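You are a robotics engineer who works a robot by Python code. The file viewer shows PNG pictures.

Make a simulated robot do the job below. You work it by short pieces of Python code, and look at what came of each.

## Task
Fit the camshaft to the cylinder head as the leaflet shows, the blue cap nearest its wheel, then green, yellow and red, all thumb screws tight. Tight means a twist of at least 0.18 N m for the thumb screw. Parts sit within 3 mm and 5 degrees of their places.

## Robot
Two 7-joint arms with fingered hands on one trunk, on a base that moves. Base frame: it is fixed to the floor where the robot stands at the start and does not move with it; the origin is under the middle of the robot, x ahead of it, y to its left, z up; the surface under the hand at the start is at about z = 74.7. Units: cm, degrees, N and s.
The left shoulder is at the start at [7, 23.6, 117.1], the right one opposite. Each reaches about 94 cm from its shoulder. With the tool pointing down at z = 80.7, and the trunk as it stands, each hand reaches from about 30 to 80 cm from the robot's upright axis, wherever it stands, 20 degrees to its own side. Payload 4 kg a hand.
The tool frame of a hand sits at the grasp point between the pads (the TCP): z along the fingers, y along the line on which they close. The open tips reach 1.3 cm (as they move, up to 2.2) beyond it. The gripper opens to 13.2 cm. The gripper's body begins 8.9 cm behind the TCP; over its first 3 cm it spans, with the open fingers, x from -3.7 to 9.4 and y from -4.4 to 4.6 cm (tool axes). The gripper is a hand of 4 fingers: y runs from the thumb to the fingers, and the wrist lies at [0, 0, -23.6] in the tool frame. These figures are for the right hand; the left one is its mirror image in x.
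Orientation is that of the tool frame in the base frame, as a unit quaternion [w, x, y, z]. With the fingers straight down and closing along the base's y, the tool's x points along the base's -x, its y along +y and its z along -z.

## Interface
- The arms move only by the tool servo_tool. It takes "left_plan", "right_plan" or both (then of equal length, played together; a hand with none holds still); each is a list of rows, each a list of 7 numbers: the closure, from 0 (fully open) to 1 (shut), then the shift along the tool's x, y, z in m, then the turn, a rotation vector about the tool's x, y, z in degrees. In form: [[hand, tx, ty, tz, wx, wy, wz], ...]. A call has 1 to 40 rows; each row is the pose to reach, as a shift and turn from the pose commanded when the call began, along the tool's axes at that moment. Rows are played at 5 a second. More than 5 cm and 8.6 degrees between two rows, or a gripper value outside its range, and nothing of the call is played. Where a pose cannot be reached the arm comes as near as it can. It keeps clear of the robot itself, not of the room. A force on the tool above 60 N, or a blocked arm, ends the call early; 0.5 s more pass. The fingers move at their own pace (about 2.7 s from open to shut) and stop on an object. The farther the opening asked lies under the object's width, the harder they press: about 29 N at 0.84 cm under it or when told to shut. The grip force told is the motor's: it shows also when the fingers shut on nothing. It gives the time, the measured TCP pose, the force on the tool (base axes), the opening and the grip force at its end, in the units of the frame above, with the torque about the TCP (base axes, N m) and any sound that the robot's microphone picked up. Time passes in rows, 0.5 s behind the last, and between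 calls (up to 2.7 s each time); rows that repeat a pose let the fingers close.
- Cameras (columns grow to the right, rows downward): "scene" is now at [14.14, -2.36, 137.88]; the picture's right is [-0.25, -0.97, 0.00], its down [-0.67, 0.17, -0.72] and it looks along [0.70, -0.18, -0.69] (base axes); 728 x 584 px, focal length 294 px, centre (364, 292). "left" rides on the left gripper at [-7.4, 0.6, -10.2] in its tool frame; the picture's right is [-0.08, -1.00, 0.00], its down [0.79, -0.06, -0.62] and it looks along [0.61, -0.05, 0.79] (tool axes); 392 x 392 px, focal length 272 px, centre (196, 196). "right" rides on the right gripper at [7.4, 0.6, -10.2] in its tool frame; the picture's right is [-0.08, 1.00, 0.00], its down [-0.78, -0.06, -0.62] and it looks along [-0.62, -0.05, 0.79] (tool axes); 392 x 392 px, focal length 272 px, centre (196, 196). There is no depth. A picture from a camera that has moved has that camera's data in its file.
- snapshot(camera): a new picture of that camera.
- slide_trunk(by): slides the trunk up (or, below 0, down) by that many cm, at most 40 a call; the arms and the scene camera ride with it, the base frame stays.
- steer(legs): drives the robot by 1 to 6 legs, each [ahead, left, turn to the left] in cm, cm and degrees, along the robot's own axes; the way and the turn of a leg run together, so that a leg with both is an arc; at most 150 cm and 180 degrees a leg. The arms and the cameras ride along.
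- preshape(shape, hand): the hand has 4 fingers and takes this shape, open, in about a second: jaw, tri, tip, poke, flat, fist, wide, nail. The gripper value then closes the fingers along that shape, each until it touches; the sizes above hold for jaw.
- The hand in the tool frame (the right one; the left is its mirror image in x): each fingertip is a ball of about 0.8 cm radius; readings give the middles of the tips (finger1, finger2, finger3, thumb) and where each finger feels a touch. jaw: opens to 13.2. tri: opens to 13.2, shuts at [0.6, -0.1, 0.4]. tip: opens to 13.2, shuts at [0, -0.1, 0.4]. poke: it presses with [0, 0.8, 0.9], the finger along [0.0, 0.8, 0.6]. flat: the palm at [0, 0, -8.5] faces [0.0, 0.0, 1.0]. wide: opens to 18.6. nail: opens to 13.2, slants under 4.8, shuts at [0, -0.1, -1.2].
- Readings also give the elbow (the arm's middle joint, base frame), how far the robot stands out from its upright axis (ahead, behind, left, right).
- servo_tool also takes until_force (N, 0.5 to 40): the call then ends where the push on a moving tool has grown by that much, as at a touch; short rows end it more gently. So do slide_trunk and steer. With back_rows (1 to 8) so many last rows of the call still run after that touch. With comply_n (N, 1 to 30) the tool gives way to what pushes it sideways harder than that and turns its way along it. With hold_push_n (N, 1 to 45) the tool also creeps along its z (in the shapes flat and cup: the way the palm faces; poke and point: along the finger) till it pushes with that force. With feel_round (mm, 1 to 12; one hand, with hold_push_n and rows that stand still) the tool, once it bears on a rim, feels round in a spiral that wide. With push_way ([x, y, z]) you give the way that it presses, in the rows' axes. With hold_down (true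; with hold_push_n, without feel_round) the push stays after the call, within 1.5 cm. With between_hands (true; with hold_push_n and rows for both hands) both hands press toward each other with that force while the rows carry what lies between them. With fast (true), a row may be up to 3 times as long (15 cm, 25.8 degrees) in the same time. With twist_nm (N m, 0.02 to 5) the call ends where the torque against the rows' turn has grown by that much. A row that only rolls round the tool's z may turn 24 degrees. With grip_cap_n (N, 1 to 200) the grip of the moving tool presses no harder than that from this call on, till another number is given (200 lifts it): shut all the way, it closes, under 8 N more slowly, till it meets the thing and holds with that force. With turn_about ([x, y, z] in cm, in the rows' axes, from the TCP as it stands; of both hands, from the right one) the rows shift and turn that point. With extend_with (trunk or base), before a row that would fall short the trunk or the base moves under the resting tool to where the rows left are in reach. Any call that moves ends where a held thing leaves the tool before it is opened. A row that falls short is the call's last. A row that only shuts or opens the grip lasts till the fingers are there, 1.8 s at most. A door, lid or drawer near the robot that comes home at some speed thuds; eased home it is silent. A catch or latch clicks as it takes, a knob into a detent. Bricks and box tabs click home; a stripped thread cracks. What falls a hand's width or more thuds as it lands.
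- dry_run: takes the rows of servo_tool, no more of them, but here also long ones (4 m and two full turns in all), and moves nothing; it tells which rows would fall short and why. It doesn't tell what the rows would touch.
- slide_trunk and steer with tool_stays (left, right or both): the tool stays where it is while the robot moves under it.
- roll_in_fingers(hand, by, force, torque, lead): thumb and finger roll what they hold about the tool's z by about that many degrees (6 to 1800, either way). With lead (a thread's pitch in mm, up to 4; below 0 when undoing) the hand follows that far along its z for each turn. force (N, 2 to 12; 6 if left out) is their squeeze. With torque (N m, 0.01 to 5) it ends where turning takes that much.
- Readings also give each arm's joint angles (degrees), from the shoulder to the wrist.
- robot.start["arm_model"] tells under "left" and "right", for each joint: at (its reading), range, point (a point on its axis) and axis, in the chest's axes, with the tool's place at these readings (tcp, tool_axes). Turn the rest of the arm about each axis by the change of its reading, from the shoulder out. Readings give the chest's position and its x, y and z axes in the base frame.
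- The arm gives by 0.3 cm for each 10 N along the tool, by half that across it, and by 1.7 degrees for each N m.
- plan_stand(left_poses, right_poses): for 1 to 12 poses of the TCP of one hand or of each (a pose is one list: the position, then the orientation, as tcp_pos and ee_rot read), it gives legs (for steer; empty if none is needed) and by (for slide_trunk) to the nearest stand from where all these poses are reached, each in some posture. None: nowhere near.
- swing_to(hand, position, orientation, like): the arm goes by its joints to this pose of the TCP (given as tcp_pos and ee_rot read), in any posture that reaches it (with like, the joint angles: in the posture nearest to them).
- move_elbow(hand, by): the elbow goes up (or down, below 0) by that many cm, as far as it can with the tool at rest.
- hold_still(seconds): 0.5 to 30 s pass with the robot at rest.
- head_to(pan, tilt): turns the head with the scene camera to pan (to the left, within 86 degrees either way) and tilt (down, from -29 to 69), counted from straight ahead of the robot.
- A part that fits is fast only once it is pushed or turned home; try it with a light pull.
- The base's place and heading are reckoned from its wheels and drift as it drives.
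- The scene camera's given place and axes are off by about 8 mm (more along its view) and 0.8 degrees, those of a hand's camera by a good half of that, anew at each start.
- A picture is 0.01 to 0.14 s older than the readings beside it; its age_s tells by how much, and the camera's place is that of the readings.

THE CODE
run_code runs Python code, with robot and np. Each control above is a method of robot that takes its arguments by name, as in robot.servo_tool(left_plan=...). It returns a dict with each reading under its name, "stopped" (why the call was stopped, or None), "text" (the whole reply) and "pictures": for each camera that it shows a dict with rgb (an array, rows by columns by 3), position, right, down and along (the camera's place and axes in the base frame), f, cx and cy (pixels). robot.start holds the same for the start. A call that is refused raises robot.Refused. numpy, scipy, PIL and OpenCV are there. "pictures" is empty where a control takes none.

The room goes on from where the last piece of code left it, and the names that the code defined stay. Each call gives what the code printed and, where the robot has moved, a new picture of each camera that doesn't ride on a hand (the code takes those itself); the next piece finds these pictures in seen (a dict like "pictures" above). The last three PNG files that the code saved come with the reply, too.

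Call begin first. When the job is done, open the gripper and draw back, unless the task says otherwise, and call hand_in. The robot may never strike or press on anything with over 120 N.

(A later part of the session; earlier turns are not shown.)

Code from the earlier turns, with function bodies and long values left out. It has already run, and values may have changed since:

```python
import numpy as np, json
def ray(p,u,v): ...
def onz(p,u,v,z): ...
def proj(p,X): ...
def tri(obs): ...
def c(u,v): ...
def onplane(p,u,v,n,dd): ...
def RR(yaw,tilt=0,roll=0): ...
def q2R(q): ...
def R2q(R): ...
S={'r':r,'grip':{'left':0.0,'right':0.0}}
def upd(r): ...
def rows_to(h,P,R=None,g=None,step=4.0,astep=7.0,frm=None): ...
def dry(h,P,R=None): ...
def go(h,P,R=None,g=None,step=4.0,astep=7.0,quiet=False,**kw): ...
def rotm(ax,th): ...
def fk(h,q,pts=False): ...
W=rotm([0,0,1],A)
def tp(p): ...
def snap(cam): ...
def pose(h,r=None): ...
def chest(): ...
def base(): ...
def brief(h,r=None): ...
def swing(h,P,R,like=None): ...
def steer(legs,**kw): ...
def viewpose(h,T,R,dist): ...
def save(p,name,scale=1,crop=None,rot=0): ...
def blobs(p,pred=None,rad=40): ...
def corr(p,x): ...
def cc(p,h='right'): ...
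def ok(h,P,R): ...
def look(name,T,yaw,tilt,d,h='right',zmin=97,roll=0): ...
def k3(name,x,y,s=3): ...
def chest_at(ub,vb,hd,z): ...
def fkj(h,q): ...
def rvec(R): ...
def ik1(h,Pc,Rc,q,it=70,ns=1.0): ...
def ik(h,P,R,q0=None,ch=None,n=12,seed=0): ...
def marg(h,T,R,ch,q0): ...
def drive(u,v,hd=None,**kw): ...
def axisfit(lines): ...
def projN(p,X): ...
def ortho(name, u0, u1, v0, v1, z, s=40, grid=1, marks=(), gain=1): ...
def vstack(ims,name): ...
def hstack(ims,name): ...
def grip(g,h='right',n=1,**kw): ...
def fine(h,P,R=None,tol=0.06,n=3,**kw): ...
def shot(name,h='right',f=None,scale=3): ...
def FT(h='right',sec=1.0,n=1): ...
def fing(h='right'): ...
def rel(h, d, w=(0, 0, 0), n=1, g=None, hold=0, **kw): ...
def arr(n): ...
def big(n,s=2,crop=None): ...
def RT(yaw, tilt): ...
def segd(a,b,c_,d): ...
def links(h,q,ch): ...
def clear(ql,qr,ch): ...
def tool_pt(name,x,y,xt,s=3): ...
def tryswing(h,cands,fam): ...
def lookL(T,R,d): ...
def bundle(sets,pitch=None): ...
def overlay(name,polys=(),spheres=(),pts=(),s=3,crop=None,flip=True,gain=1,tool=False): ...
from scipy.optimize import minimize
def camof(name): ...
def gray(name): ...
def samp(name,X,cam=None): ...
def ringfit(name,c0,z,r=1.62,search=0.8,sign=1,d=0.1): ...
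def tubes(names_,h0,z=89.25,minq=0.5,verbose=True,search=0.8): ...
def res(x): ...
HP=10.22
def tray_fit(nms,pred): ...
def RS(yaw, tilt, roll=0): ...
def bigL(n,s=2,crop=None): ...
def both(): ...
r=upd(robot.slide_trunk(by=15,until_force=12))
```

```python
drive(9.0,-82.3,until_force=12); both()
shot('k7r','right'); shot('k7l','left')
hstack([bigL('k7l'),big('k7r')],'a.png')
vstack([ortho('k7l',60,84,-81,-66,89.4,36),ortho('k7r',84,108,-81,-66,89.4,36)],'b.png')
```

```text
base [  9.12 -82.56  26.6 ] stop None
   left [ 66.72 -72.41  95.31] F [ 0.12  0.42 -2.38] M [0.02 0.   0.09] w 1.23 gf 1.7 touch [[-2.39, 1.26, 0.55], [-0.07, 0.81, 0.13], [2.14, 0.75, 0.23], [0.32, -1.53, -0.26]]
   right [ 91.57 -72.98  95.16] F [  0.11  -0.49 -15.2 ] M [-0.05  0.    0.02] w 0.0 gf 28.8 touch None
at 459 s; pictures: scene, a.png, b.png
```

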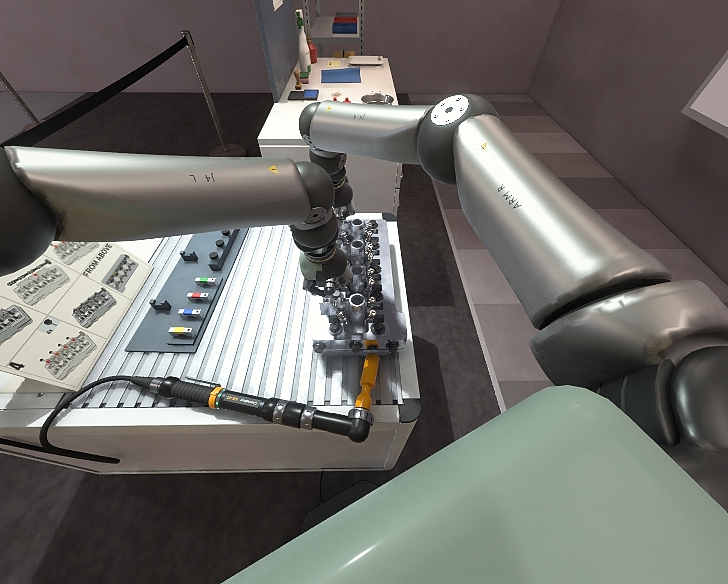

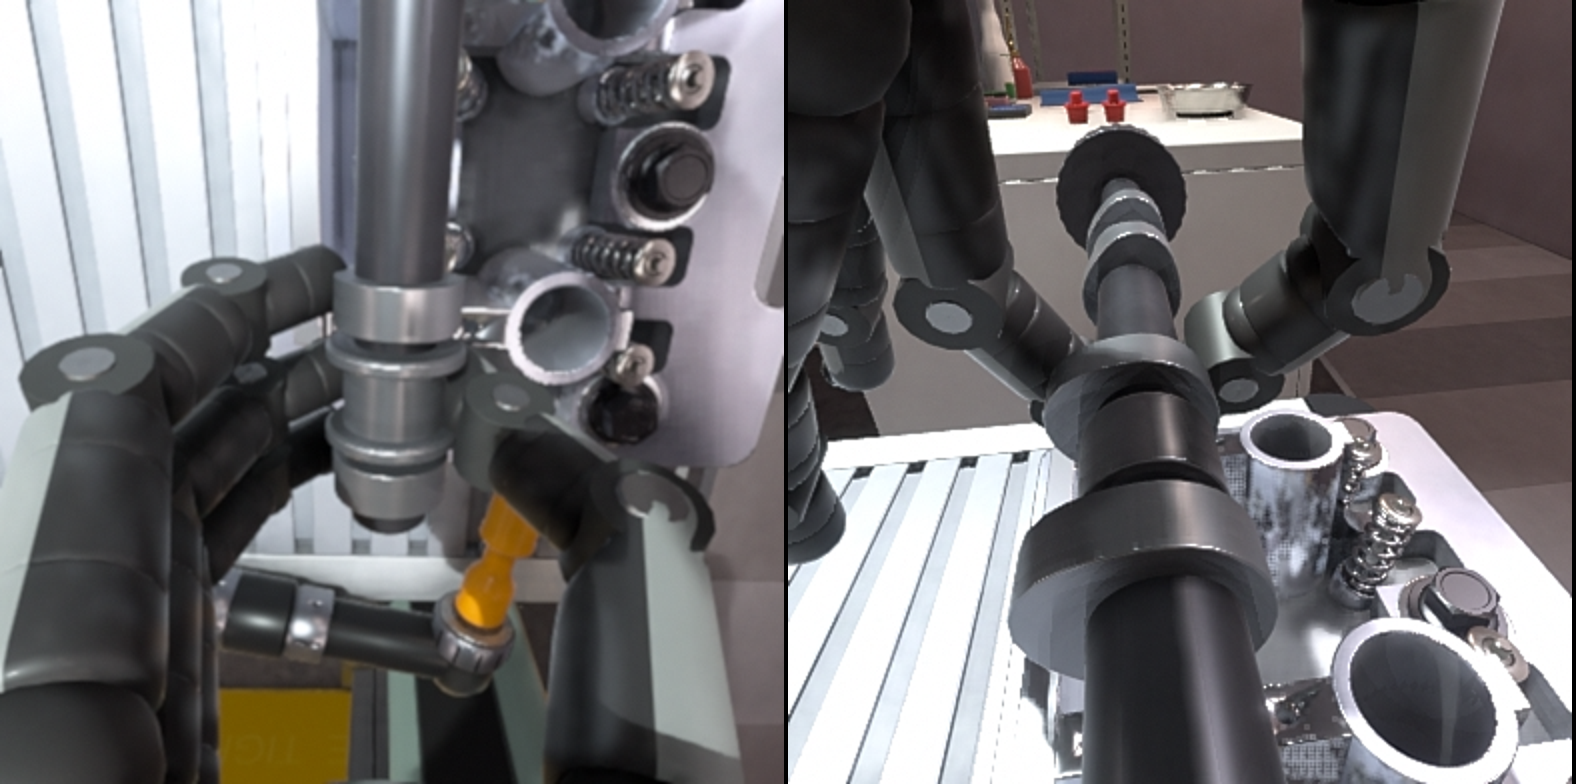

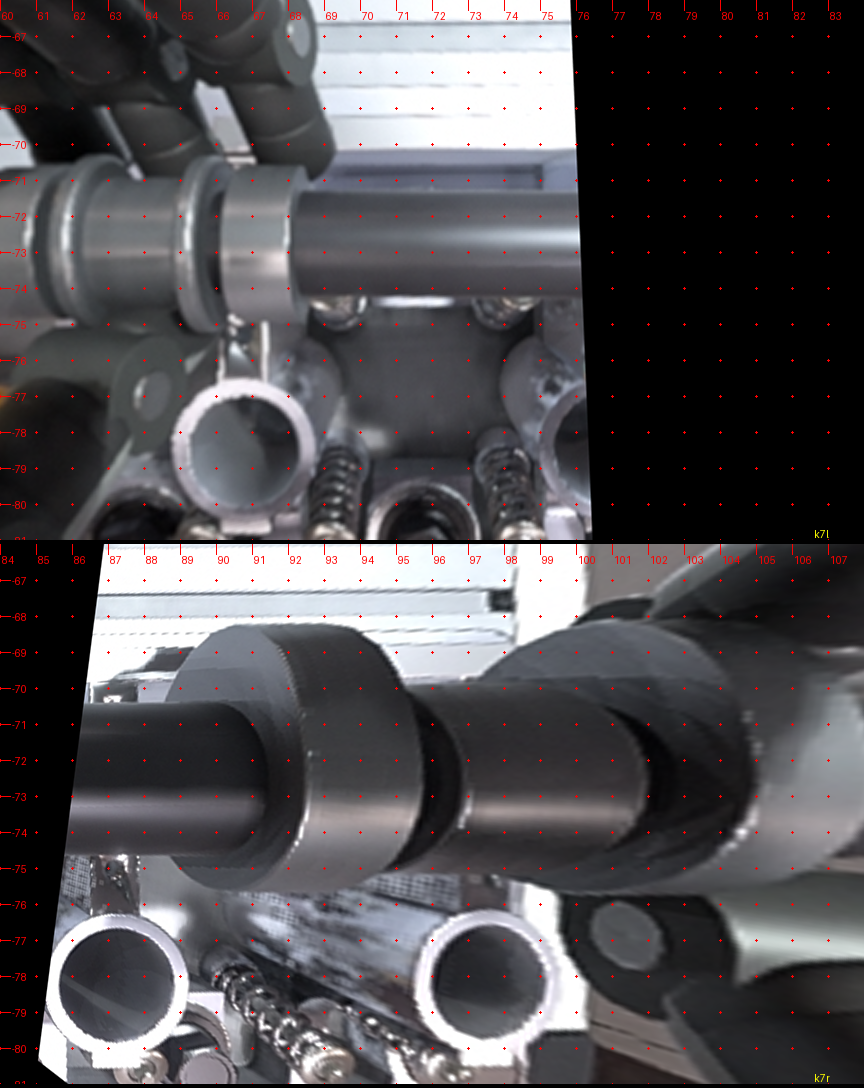

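```python
def cylfit(name,ua,ub,v0,z0,r=1.0,sv=0.8,sz=1.0,fixz=False):
    cam=camof(name); us=np.linspace(ua,ub,25); C=cam['position']
    def edges(x,dr):
        va,vb_,za,zb=x; t=(us-ua)/(ub-ua); Ax=np.c_[us,va+(vb_-va)*t,za+(zb-za)*t]
        d=Ax-C; d[:,0]=0; D=np.linalg.norm(d,axis=1,keepdims=True); d/=D; n=np.c_[0*us,-d[:,2],d[:,1]]
        s=r/D; cs=np.sqrt(1-s*s)
        return [Ax+(sg*n*cs-d*s)*(r+dr) for sg in (1,-1)]
    def sc(x):
        a=edges(x,0.05); b=edges(x,-0.05)
        return -sum(np.nansum(np.tanh(np.abs(np.nan_to_num(samp(name,p_,cam)-samp(name,q_,cam)))/40)) for p_,q_ in zip(a,b))/50
    best=min((sc([v0+a,v0+a+dd,z0+b,z0+b]),v0+a,v0+a+dd,z0+b) for a in np.arange(-sv,sv+.01,.05) for b in np.arange(-sz,sz+.01,.2) for dd in (-.15,0,.15))
    f=lambda y:sc([y[0],y[1],y[2],y[2]])
    o=minimize(f,best[1:],method='Nelder-Mead',options={'xatol':0.003,'fatol':1e-4,'initial_simplex':np.array(best[1:])+np.vstack([np.zeros(3),np.diag([.03,.03,.1])])})
    return o.x,-o.fun
print('tray check',cylfit('k2l',70,72.5,-20.7,79.5),cylfit('k2r',83,84.5,-21,79.5),cylfit('f3',81,84.5,-21,79.5))
print('left',cylfit('k7l',70.2,73.5,-72.5,96.5)); print('right',cylfit('k7r',83,84.5,-72.8,96.5))
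print(ringfit('k7l',(66.8,-78.5),89.4),ringfit('k7r',(87.2,-78.2),89.4),ringfit('k7r',(97.5,-78.1),89.4))
vstack([ortho('k7l',62,76,-76,-69,96.5,80),ortho('k2l',62,76,-24,-17,79.5,80)],'b.png')
```

```text
tray check (array([-20.73, -20.78,  78.81]), np.float64(0.7538281119844712)) (array([-20.97, -21.02,  79.24]), np.float64(0.754858480321086)) (array([-20.84, -20.97,  78.16]), np.float64(0.5797737115679018))
left (array([-72.33, -72.33,  97.5 ]), np.float64(0.7682797020955267))
right (array([-73.62, -73.56,  97.51]), np.float64(0.7619930756237585))
(array([ 66.79, -78.46,   1.5 ]), np.float64(0.6396617197501029)) (array([ 87.25, -78.27,   1.56]), np.float64(0.9653259032478247)) (array([ 97.56, -78.18,   1.57]), np.float64(0.9309825061942107))
at 459 s; pictures: b.png
```

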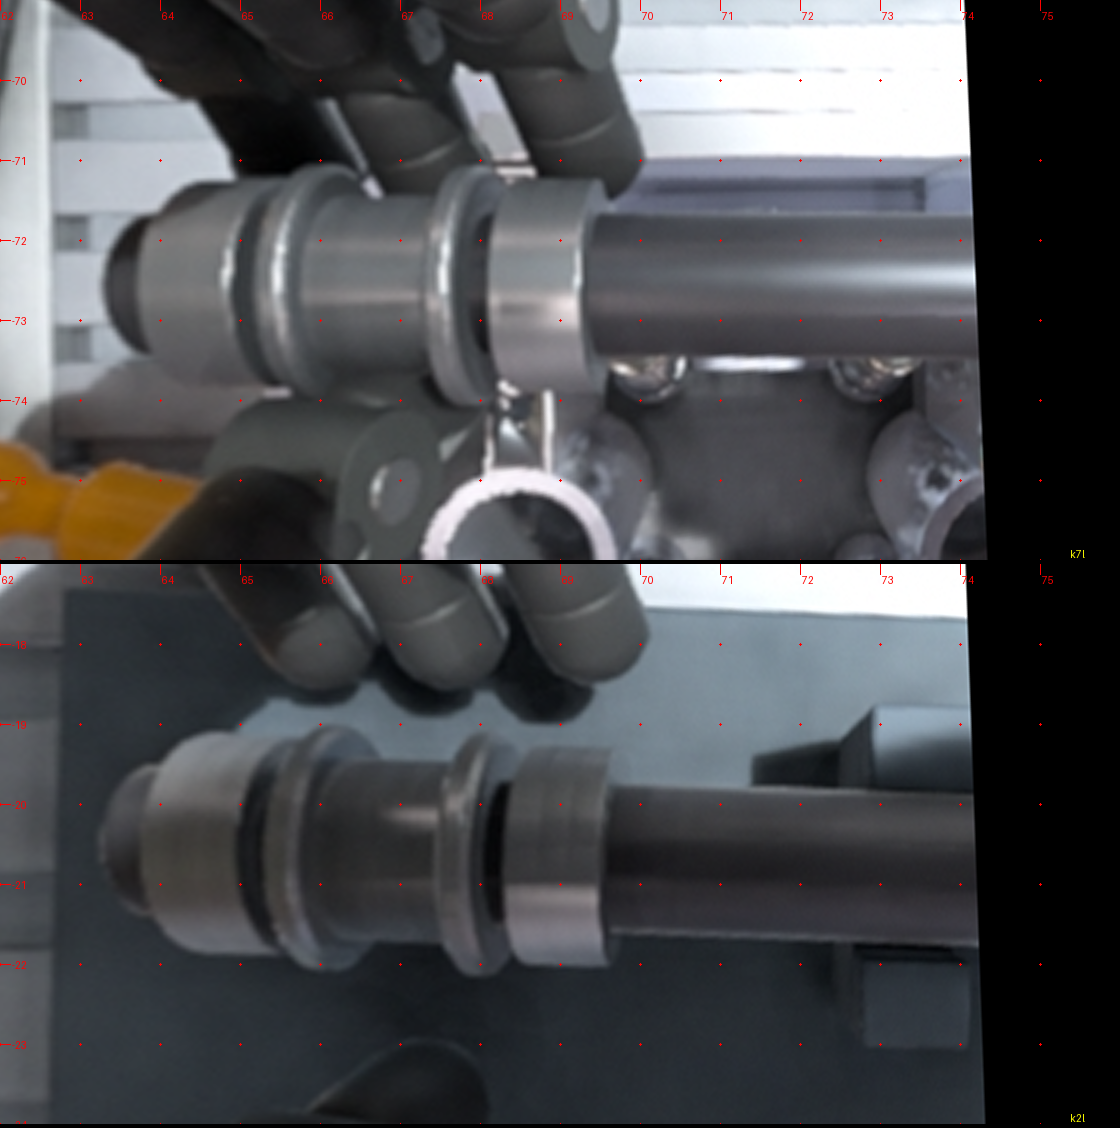

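```python
print('tray check',cylfit('k2l',70,72.5,-20.7,79.4,r=.93,sz=.4,sv=.3),cylfit('k2r',83,84.5,-21,79.4,r=.96,sz=.4,sv=.3))
print('left',cylfit('k7l',70.2,73.5,-72.55,96.3,r=.93,sz=.4,sv=.3)); print('right',cylfit('k7r',83,84.5,-72.7,96.2,r=.96,sz=.4,sv=.4),cylfit('k7r',93.5,95,-72.7,96.2,r=.96,sz=.4,sv=.4))
def shaft_polys(J1,B,rs=0.94):
    J1=np.array(J1,float); ax=np.array(B,float)-J1; ax/=np.linalg.norm(ax); e1=np.cross([0,0,1],ax); e1/=np.linalg.norm(e1); e2=np.cross(ax,e1)
    th=np.linspace(-0.3,np.pi+0.3,30); polys=[]
    def ring(s,r): polys.append([J1+ax*s+r*(e1*np.cos(t)+e2*np.sin(t)) for t in th])
    ring(-1.0,1.55); ring(1.0,1.55)
    for i in (1,2,3):
        ring(HP*i-.87,1.18); ring(HP*i+.87,1.18)
    for i in range(4):
        ring(HP*i-2.65,rs); ring(HP*i+2.65,rs)
    th=np.linspace(0,2*np.pi,50); ring(39.5,2.85); ring(39.5,rs)
    return polys
pl_=shaft_polys((66.96,-72.55,96.2),(91.6,-72.7,96.2))
hstack([overlay('k7l',pl_,flip=False,crop=(130,0,270,392),gain=1.3),overlay('k7r',pl_,crop=(100,0,260,392),gain=1.5),overlay('k2r',shaft_polys((67.0,-20.5,79.45),(91.6,-21.2,79.45)),crop=(110,0,270,392),gain=1.5)],'a.png')
```

```text
tray check (array([-20.71, -20.76,  79.63]), np.float64(0.7612456186340205)) (array([-20.96, -21.01,  79.49]), np.float64(0.755377850173128))
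left (array([-72.59, -72.62,  95.61]), np.float64(0.6905397121710715))
right (array([-72.44, -72.42,  96.06]), np.float64(0.7398612373236355)) (array([-72.41, -72.39,  96.69]), np.float64(0.7503041984124789))
at 459 s; pictures: a.png
```

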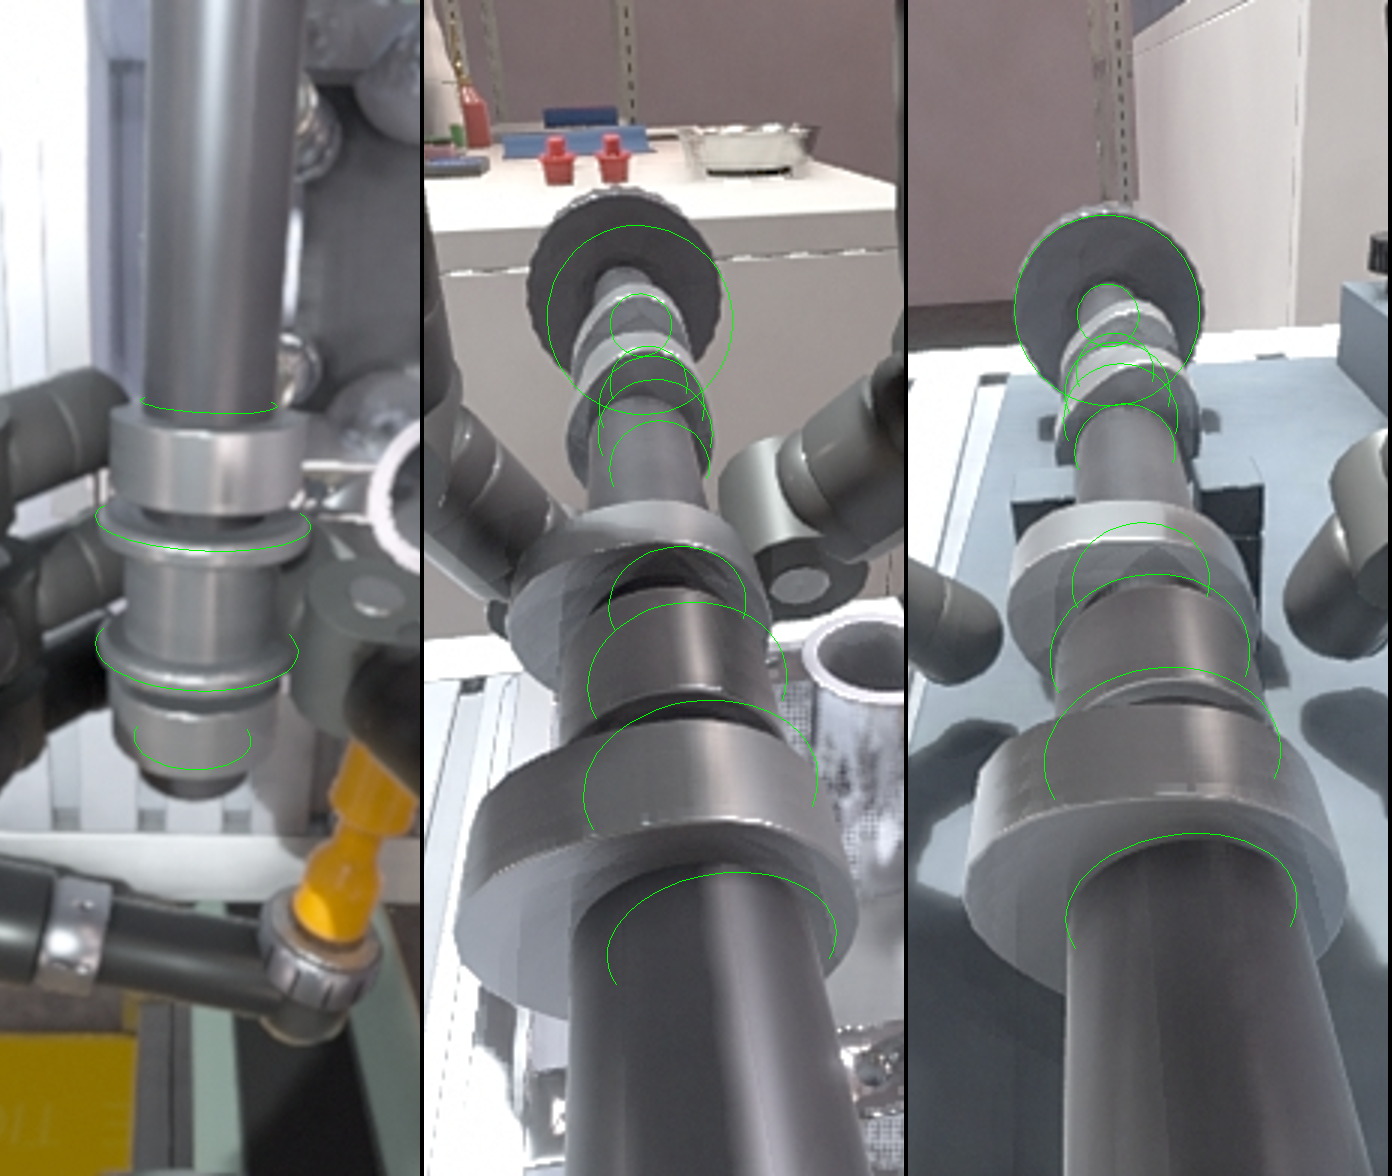

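```python
def rel2(dl,dr,n=2,gl=None,gr=None,**kw):
    pl={}
    for h,d,g in (('left',dl,gl),('right',dr,gr)):
        R=pose(h)[1]; x=R.T@np.array(d,float); g=S['grip'][h] if g is None else g; S['grip'][h]=g
        pl[h+'_plan']=[[float(g)]+list(map(float,x*i/n/100))+[0,0,0] for i in range(1,n+1)]
    r=upd(robot.servo_tool(**pl,**kw)); print('stop',r.get('stopped')); return r
rel2((-0.12,-0.39,0),(-0.12,-0.32,0),n=3); both()
r=upd(robot.slide_trunk(by=-3.5,until_force=4)); print(r.get('stopped')); both()
shot('k8r','right'); shot('k8l','left')
hstack([bigL('k8l'),big('k8r')],'a.png')
print('left',cylfit('k8l',70.2,73.5,-72.95,92.5,r=.93,sz=.4,sv=.3)); print('right',cylfit('k8r',83,84.5,-72.75,92.9,r=.96,sz=.4,sv=.4),cylfit('k8r',93.5,95,-72.7,93,r=.96,sz=.4,sv=.4))
print(ringfit('k8l',(66.8,-78.5),89.4,search=.4),ringfit('k8r',(87.2,-78.2),89.4,search=.4),ringfit('k8r',(97.5,-78.1),89.4,search=.4))
vstack([ortho('k8l',62,76,-81,-69,89.4,50),ortho('k8l',62,76,-76,-69,92.5,50)],'b.png')
```

```text
stop None
   left [ 66.49 -72.78  95.46] F [-1.52  0.54 -2.46] M [-0.01  0.04  0.05] w 1.23 gf 1.5 touch [[-2.33, 1.3, 0.58], [-0.22, 0.84, 0.14], [2.15, 0.75, 0.22], [0.16, -1.34, -0.22]]
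   right [ 91.44 -73.37  95.31] F [  1.39  -0.27 -14.96] M [-0.04 -0.02  0.08] w 0.0 gf 29.2 touch None
None
   left [ 66.51 -72.71  91.83] F [-1.28  0.51 -2.41] M [-0.03  0.06  0.09] w 1.23 gf 2.1 touch [[-2.36, 1.22, 0.58], [-0.23, 0.96, 0.17], [2.17, 0.83, 0.26], [-0.02, -1.22, -0.08]]
   right [ 91.21 -73.25  91.73] F [  0.93  -0.41 -14.99] M [-0.08 -0.02  0.  ] w 0.0 gf 29.0 touch None
left (array([-73.01, -73.03,  92.67]), np.float64(0.6212469168005553))
right (array([-72.87, -72.83,  92.58]), np.float64(0.7486900833685357)) (array([-72.78, -72.78,  93.14]), np.float64(0.7052601966306983))
(array([ 66.79, -78.53,   1.51]), np.float64(0.6905789938950994)) (array([ 87.15, -78.26,   1.57]), np.float64(0.968154022061849)) (array([ 97.54, -78.  ,   1.77]), np.float64(0.3433280813098174))
at 466 s; pictures: scene, a.png, b.png
```

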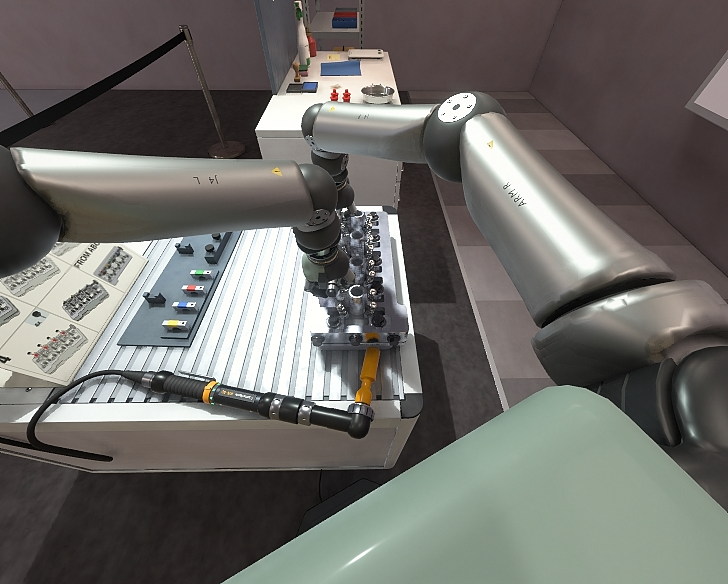

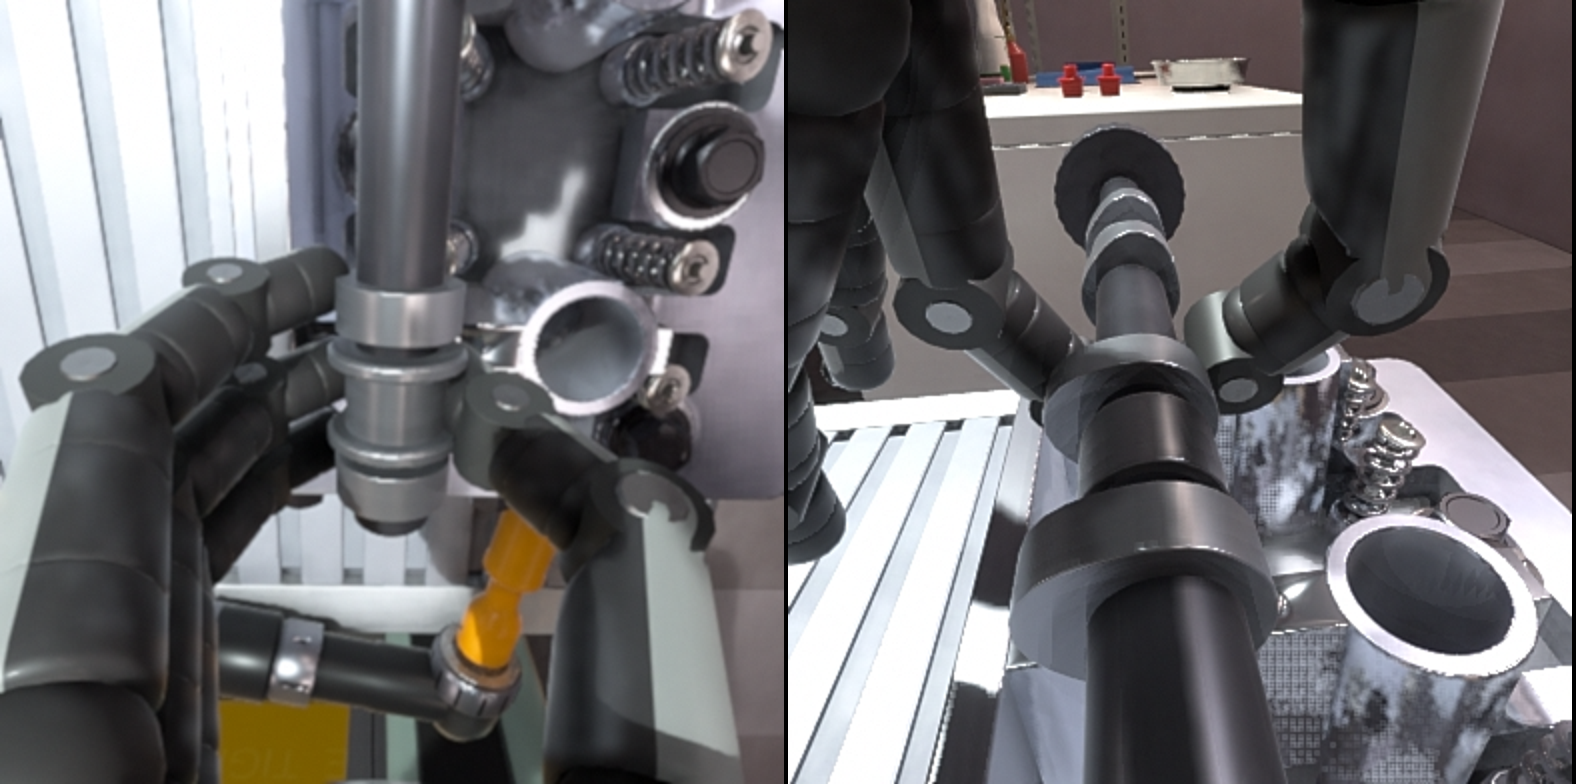

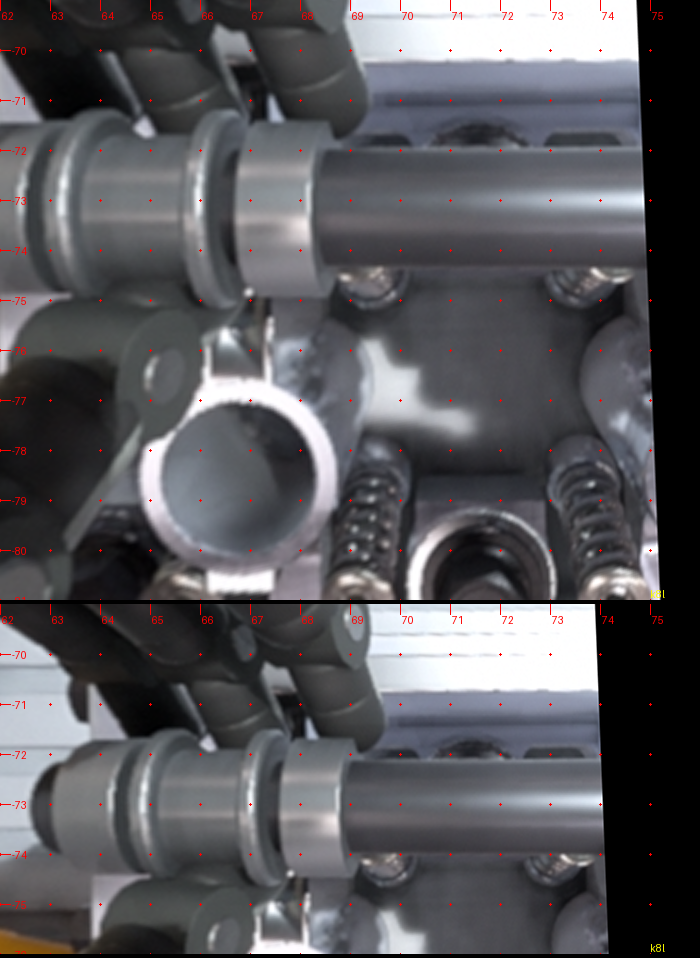

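```python
rel2((0.2,0,0),(0.4,0.05,0),n=3); both()
r=upd(robot.slide_trunk(by=-1.0,until_force=2.5)); print(r.get('stopped')); both()
shot('k9r','right'); shot('k9l','left')
print('left',cylfit('k9l',70.2,73.5,-73,91.5,r=.93,sz=.4,sv=.3)); print('right',cylfit('k9r',83,84.5,-72.75,91.8,r=.96,sz=.4,sv=.4),cylfit('k9r',93.5,95,-72.7,92,r=.96,sz=.4,sv=.4))
print(ringfit('k9l',(66.8,-78.5),89.4,search=.4),ringfit('k9r',(87.2,-78.2),89.4,search=.4))
vstack([ortho('k9l',62,76,-81,-69,89.4,60),ortho('k9l',62,76,-76,-69,91.5,60)],'b.png'); print(camof('k9l')['position'])
```

```text
stop None
   left [ 66.83 -72.8   91.78] F [ 0.92  0.51 -2.42] M [-0.01  0.    0.03] w 1.23 gf 1.3 touch [[-2.33, 1.27, 0.54], [-0.14, 0.84, 0.1], [2.2, 0.87, 0.21], [0.11, -1.32, -0.09]]
   right [ 91.61 -73.3   91.85] F [ -0.83  -0.24 -15.22] M [-0.06 -0.02  0.03] w 0.0 gf 29.1 touch None
None
   left [ 66.85 -72.76  90.91] F [ 1.48  0.77 -1.55] M [-0.01  0.01  0.06] w 1.23 gf 1.7 touch [[-2.29, 1.28, 0.6], [-0.1, 0.78, 0.11], [2.18, 0.82, 0.17], [0.23, -1.44, 0.28]]
   right [ 91.56 -73.27  90.74] F [ -1.88  -0.53 -15.35] M [-0.06 -0.03  0.01] w 0.0 gf 28.8 touch None
left (array([-73.09, -73.1 ,  91.59]), np.float64(0.5577193131868234))
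right (array([-72.8 , -72.82,  91.64]), np.float64(0.6912049922521639)) (array([-72.75, -72.72,  92.23]), np.float64(0.7909754064095597))
(array([ 66.84, -78.52,   1.51]), np.float64(0.5869766121736086)) (array([ 87.  , -78.14,   1.56]), np.float64(0.9621270200720475))
[ 71.22 -72.77 103.09]
at 469 s; pictures: scene, b.png
```

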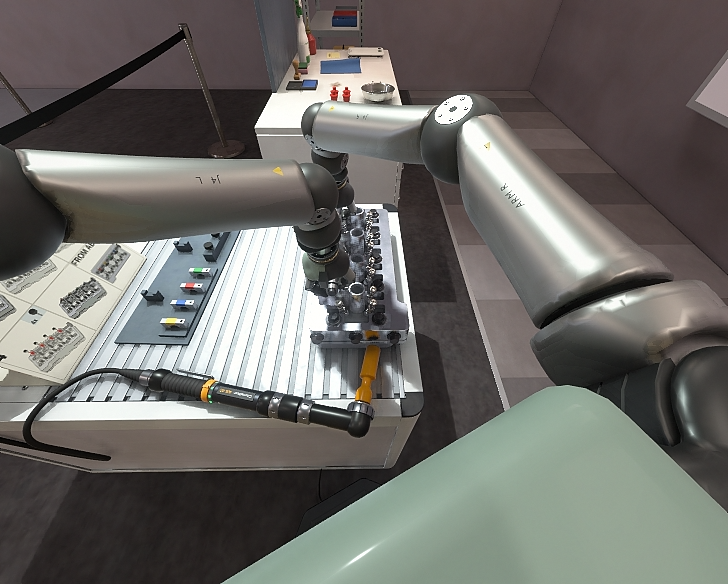

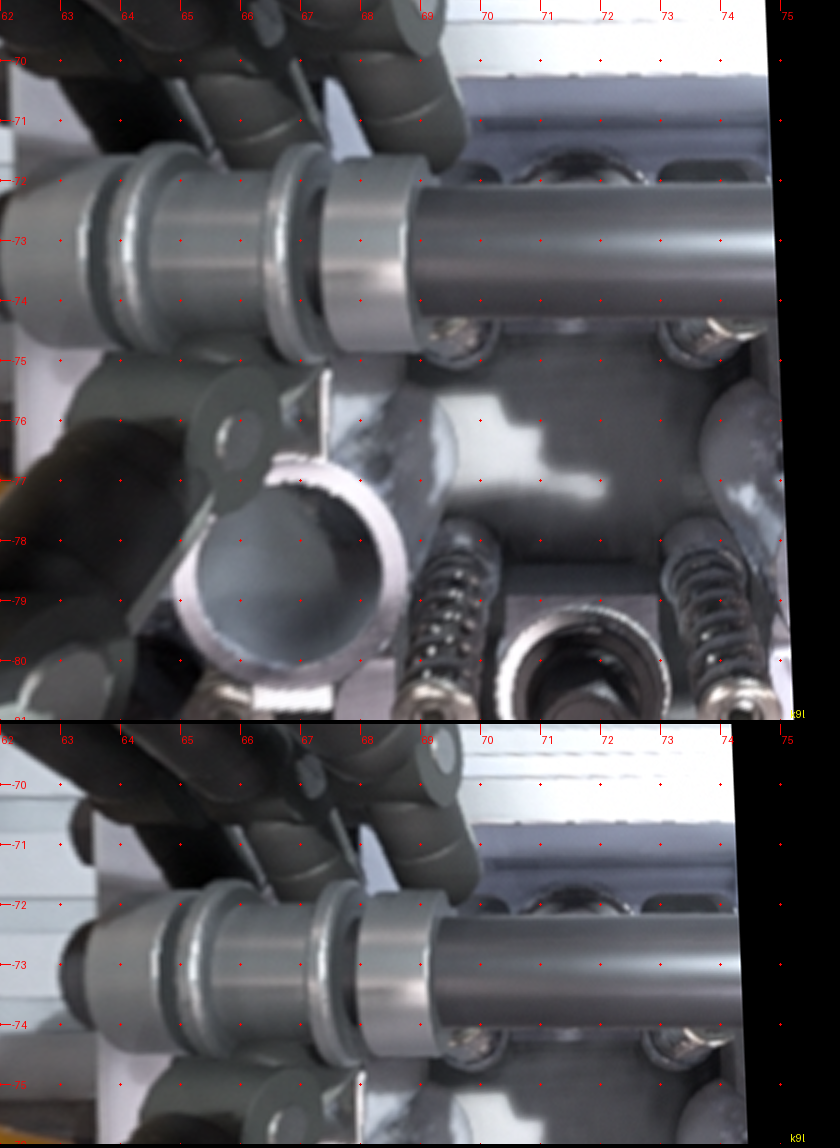

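```python
rel('right',(0,0,-0.9),n=4,until_force=4); both()
for g in (0.88,0.85,0.82,0.79,0.75):
    r=grip(g,'left',n=2); print(g,[l for l in r['text'].split('\n') if 'sound' in l or 'heard' in l]); both()
shot('k10r','right'); shot('k10l','left')
hstack([bigL('k10l'),big('k10r')],'a.png')
vstack([ortho('k10l',62,76,-81,-69,89.4,60)],'b.png')
```

```text
right t 470.7 pos [ 91.56 -73.22  89.79] z [0.355, -0.013, -0.935] yaw -1.6 F [ -1.2  -0.3 -14.8] M [-0.03  0.02  0.02] w 0.0 gf 29.8 J [98.8, 17.0, -122.6, 47.9, -62.4, 7.2, 63.8] stop None
   left [ 66.84 -72.76  90.9 ] F [ 1.46  0.3  -1.75] M [0.03 0.09 0.07] w 1.23 gf 1.5 touch [[-2.25, 1.35, 0.59], [-0.19, 0.75, 0.09], None, [0.28, -1.46, 0.01]]
   right [ 91.57 -73.21  89.8 ] F [ -1.59  -0.63 -14.57] M [-0.1  -0.05  0.02] w 0.0 gf 29.2 touch None
0.88 []
   left [ 66.82 -72.81  90.82] F [1.09 0.66 1.39] M [-0.07  0.03  0.02] w 1.72 gf 0.1 touch [[-2.32, 1.38, 0.55], [-0.08, 0.99, 0.21], [2.1, 1.02, 0.19], [0.37, -1.72, 0.97]]
   right [ 91.58 -73.2   89.8 ] F [ -0.67  -0.28 -15.15] M [-0.07 -0.03 -0.01] w 0.0 gf 29.6 touch None
0.85 []
   left [ 66.78 -72.99  90.82] F [ 0.   -1.18  0.57] M [-0.1   0.02  0.04] w 2.18 gf 7.3 touch [[-2.28, 1.18, 0.75], [-0.01, 1.04, 0.42], [2.26, 1.15, 0.39], [0.43, -1.78, 0.82]]
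   right [ 91.57 -73.26  89.81] F [ -0.81  -0.24 -15.07] M [-0.07 -0.07  0.03] w 0.0 gf 29.0 touch None
0.82 []
   left [ 66.81 -72.81  90.78] F [-0.04 -1.18  0.79] M [-0.02 -0.04  0.02] w 2.41 gf 0.1 touch [None, None, None, [0.34, -1.71, 0.67]]
   right [ 91.52 -73.2   89.81] F [ -2.63  -0.51 -15.12] M [-0.07 -0.01  0.03] w 0.0 gf 29.2 touch None
0.79 []
   left [ 66.8  -72.79  90.78] F [0.12 0.05 0.35] M [-0.01  0.04  0.  ] w 2.72 gf 0.0 touch None
   right [ 91.52 -73.2   89.82] F [ -2.57  -0.06 -15.59] M [-0.06 -0.06  0.03] w 0.0 gf 28.7 touch None
0.75 []
   left [ 66.8  -72.79  90.78] F [-0.09  0.17  0.28] M [0.   0.   0.02] w 3.19 gf 0.0 touch None
   right [ 91.52 -73.21  89.82] F [ -2.72   0.24 -15.24] M [-0.05 -0.04  0.01] w 0.0 gf 29.0 touch None
at 479 s; pictures: scene, a.png, b.png
```

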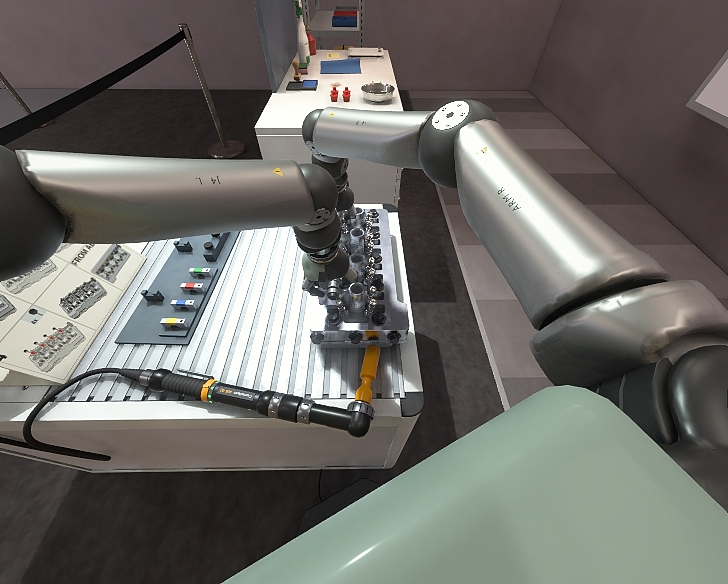

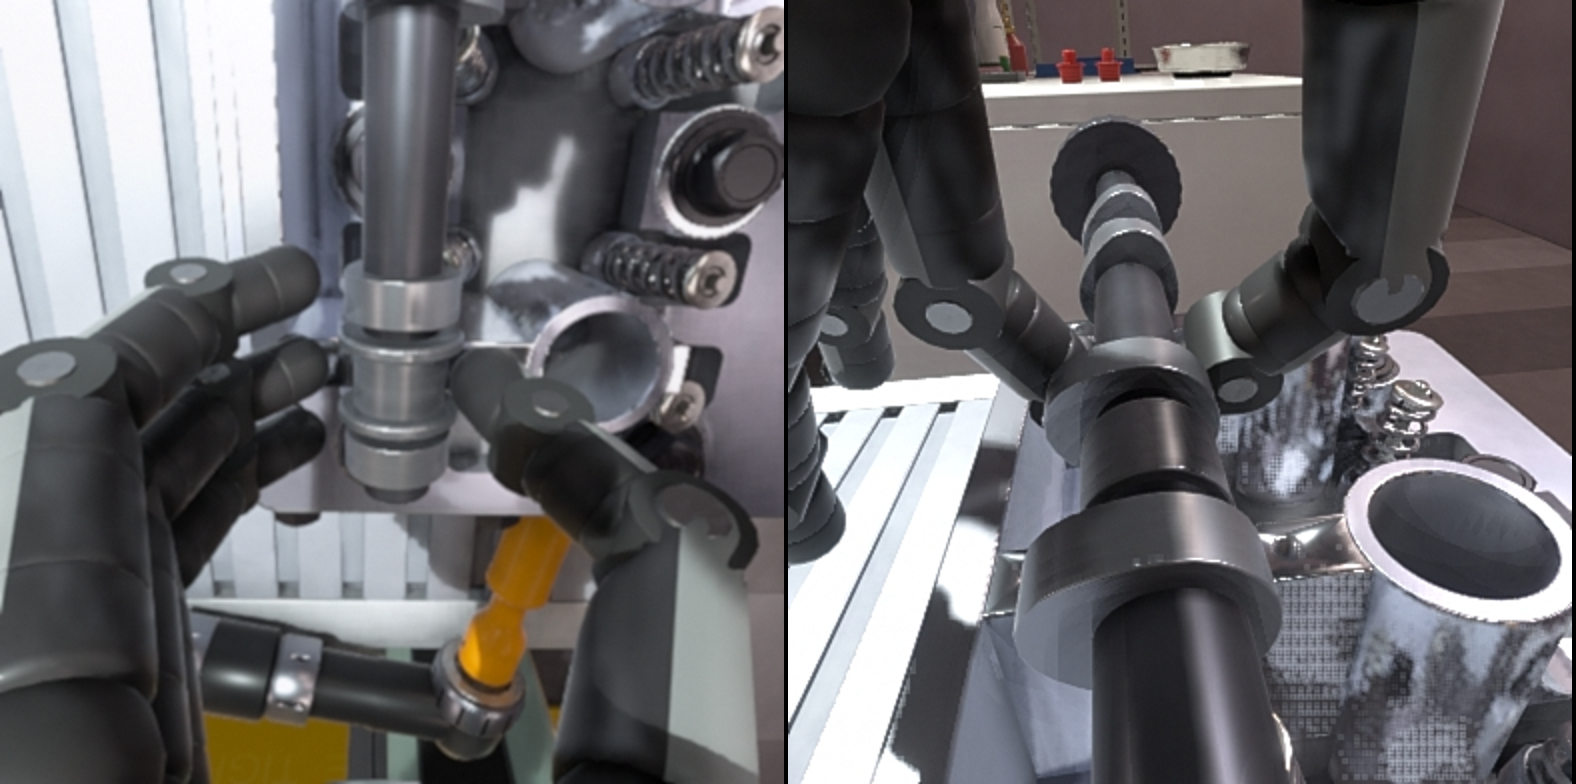

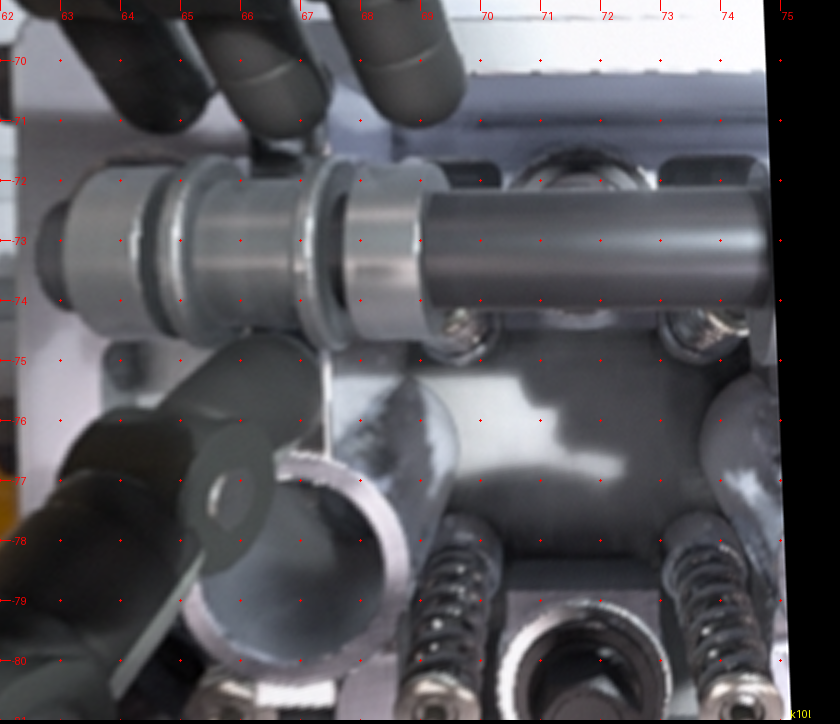

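```python
rel('left',(0,0,0.6),n=2)
rel('right',(-0.15,0,0),n=2); both()
shot('k11l','left')
rel('right',(0,0,-0.6),n=3,until_force=4); both()
shot('k12l','left'); shot('k12r','right')
vstack([ortho('k11l',62,76,-77,-69,89.4,70),ortho('k12l',62,76,-77,-69,89.4,70)],'b.png')
hstack([bigL('k12l'),big('k12r')],'a.png')
```

```text
left t 479.9 pos [ 66.8  -72.78  91.39] z [0.296, -0.008, -0.955] yaw -1.9 F [ 0.   0.1 -0.1] M [ 0.01 -0.    0.02] w 3.31 gf 0.0 J [108.2, -12.8, -115.2, 77.0, -57.0, 7.9, -115.3] stop None
right t 480.5 pos [ 91.35 -73.25  89.87] z [0.355, -0.013, -0.935] yaw -1.6 F [ -3.5   0.6 -13.9] M [-0.08 -0.09  0.06] w 0.0 gf 29.2 J [99.0, 17.3, -122.4, 48.6, -62.5, 6.9, 64.0] stop None
   left [ 66.81 -72.79  91.36] F [-0.31  0.25  0.  ] M [ 0.01  0.02 -0.01] w 3.35 gf 0.1 touch None
   right [ 91.34 -73.26  89.89] F [ -2.95   0.05 -15.55] M [-0.09 -0.06  0.04] w 0.0 gf 29.1 touch None
right t 482.2 pos [ 91.62 -73.26  89.24] z [0.355, -0.013, -0.935] yaw -1.6 F [ -1.8  -1.  -15.3] M [-0.09 -0.02  0.03] w 0.0 gf 29.4 J [98.3, 17.2, -122.5, 48.2, -62.0, 6.7, 63.9] stop None
   left [ 66.82 -72.78  91.36] F [0.09 0.03 0.05] M [-0.    0.02  0.  ] w 3.35 gf 0.1 touch None
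   right [ 91.62 -73.26  89.27] F [ -1.    -0.12 -15.62] M [-0.1  -0.06  0.03] w 0.0 gf 28.9 touch None
at 483 s; pictures: scene, b.png, a.png
```

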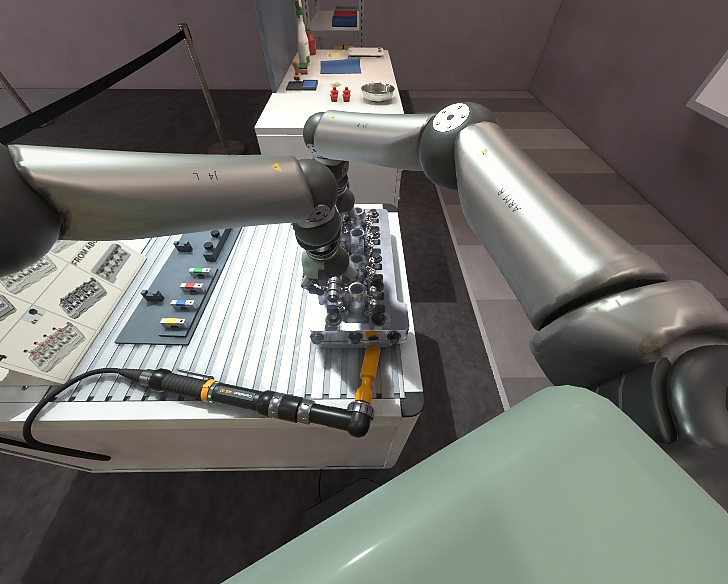

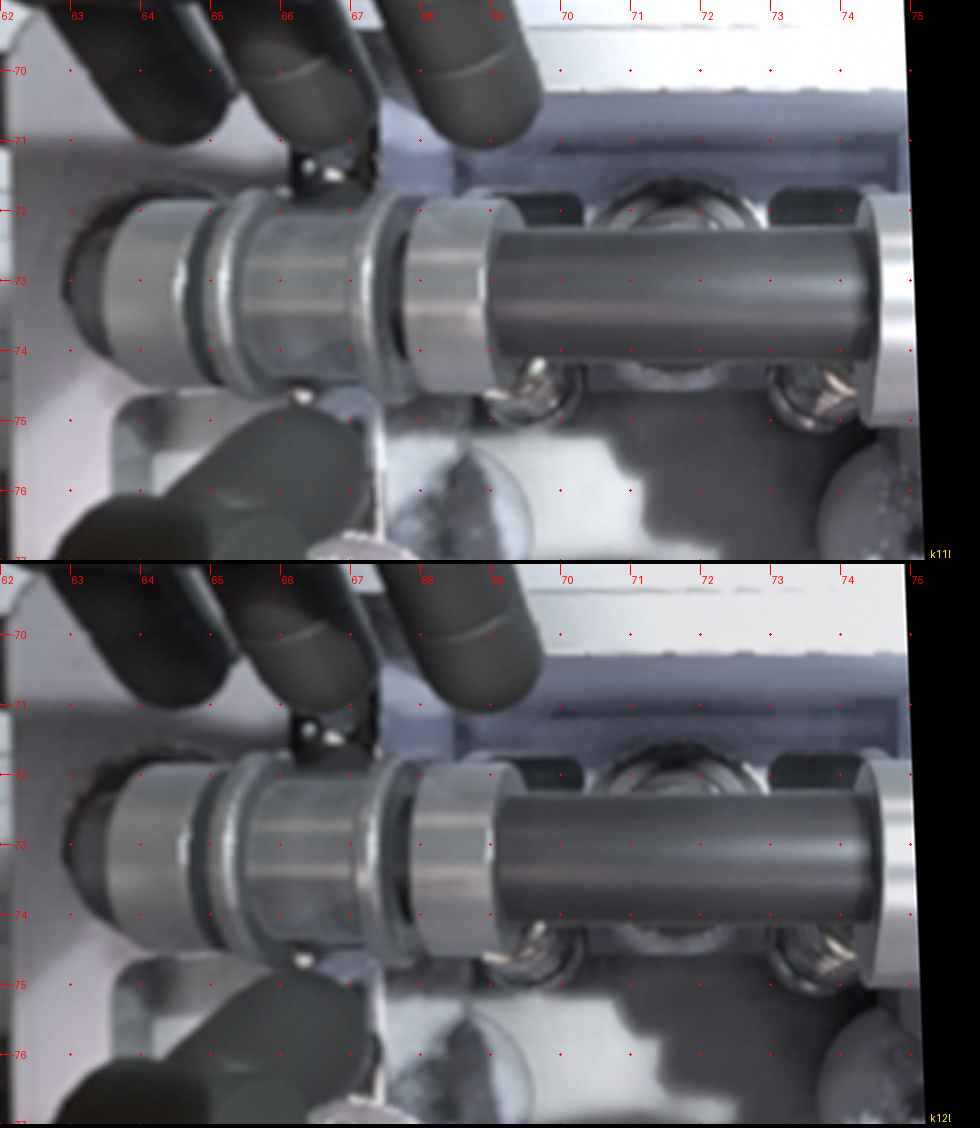

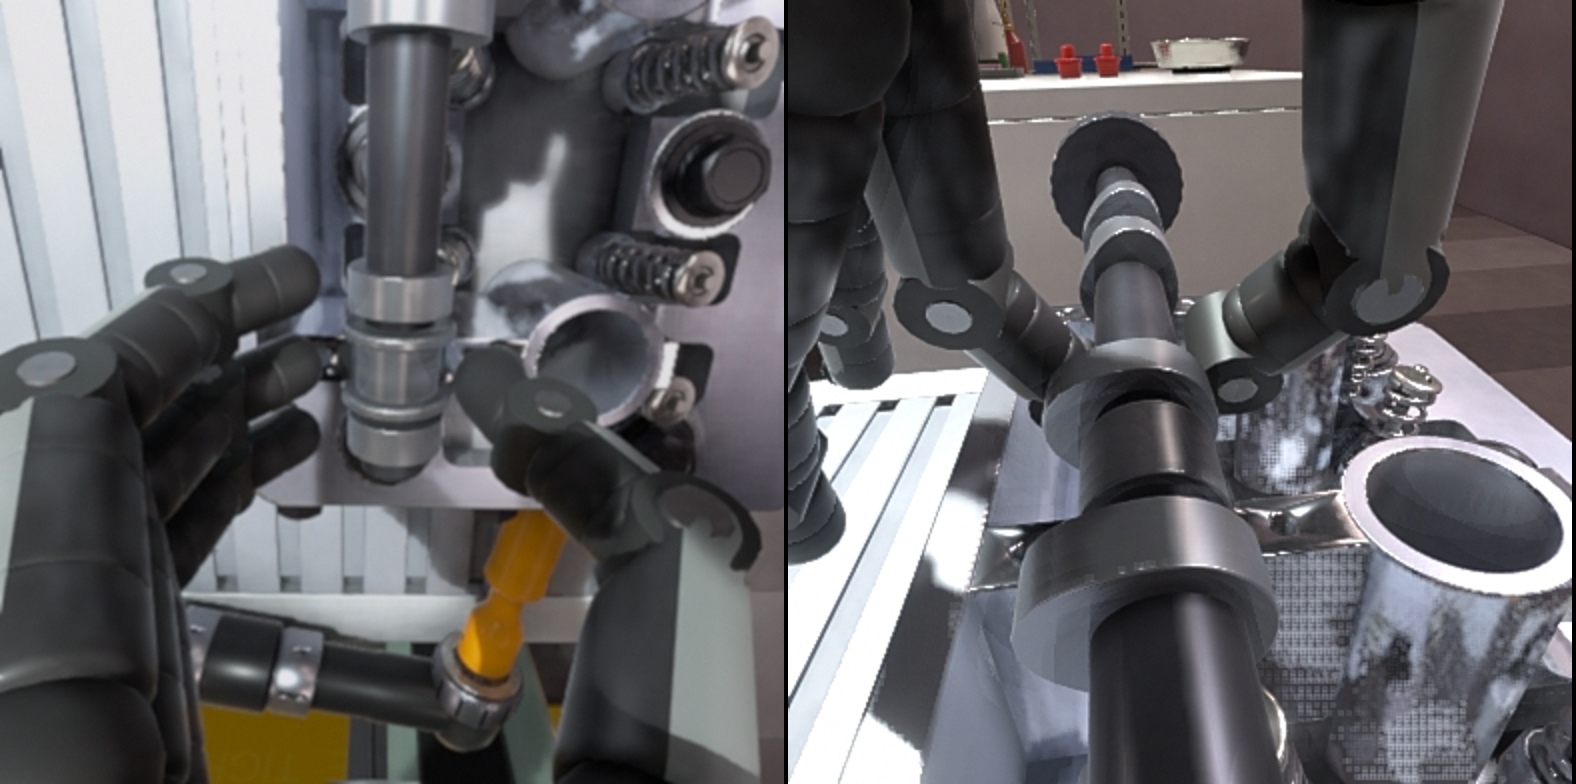

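```python
for i in range(6):
    rel('right',(0,0,-0.3),n=2); F,M=FT(sec=0.6); print('   ',F,M)
    if F[2]>-5: break
shot('k13l','left'); shot('k13r','right')
hstack([bigL('k13l'),big('k13r')],'a.png')
```

```text
right t 483.7 pos [ 91.4  -73.37  89.06] z [0.355, -0.013, -0.935] yaw -1.6 F [  1.2  -1.1 -15.6] M [-0.08 -0.03  0.05] w 0.0 gf 28.9 J [98.1, 17.3, -122.4, 48.3, -61.9, 6.5, 64.0] stop None
    [  0.95   0.09 -15.54] [-0.08 -0.02  0.05]
right t 484.9 pos [ 91.43 -73.31  88.7 ] z [0.355, -0.013, -0.935] yaw -1.6 F [ -0.7  -0.7 -15.1] M [-0.07 -0.03  0.01] w 0.0 gf 28.8 J [97.7, 17.1, -122.4, 48.0, -61.7, 6.5, 64.0] stop None
    [ -0.09  -0.26 -15.31] [-0.07 -0.03  0.01]
right t 486.2 pos [ 91.45 -73.3   88.44] z [0.355, -0.013, -0.935] yaw -1.6 F [  0.6  -0.1 -14.6] M [-0.07 -0.02  0.02] w 0.0 gf 29.2 J [97.5, 17.2, -122.4, 48.0, -61.5, 6.3, 64.0] stop None
    [ -0.17  -0.18 -15.16] [-0.08 -0.03  0.  ]
right t 487.4 pos [ 91.54 -73.31  87.97] z [0.355, -0.013, -0.935] yaw -1.6 F [  0.1  -0.1 -14.8] M [-0.06  0.02  0.04] w 0.0 gf 29.1 J [97.1, 17.1, -122.4, 47.9, -61.2, 6.1, 64.0] stop None
    [  1.41   0.03 -15.03] [-0.1   0.02 -0.01]
right t 488.6 pos [ 91.55 -73.26  87.92] z [0.355, -0.013, -0.935] yaw -1.6 F [  0.2  -0.5 -12.8] M [-0.07 -0.01 -0.01] w 0.0 gf 29.1 J [96.8, 16.9, -122.4, 47.4, -61.1, 6.2, 63.9] stop None
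    [ -0.76  -0.16 -11.49] [-0.02  0.    0.01]
right t 489.9 pos [ 91.41 -73.22  87.91] z [0.358, -0.01, -0.934] yaw -1.7 F [ 0.3 -2.  -5.6] M [-0.02 -0.    0.  ] w 0.0 gf 29.5 J [96.6, 16.8, -122.4, 47.1, -60.9, 6.1, 63.8] stop None
    [ 0.67 -0.65 -4.05] [ 0.02 -0.   -0.03]
at 490 s; pictures: scene, a.png
```

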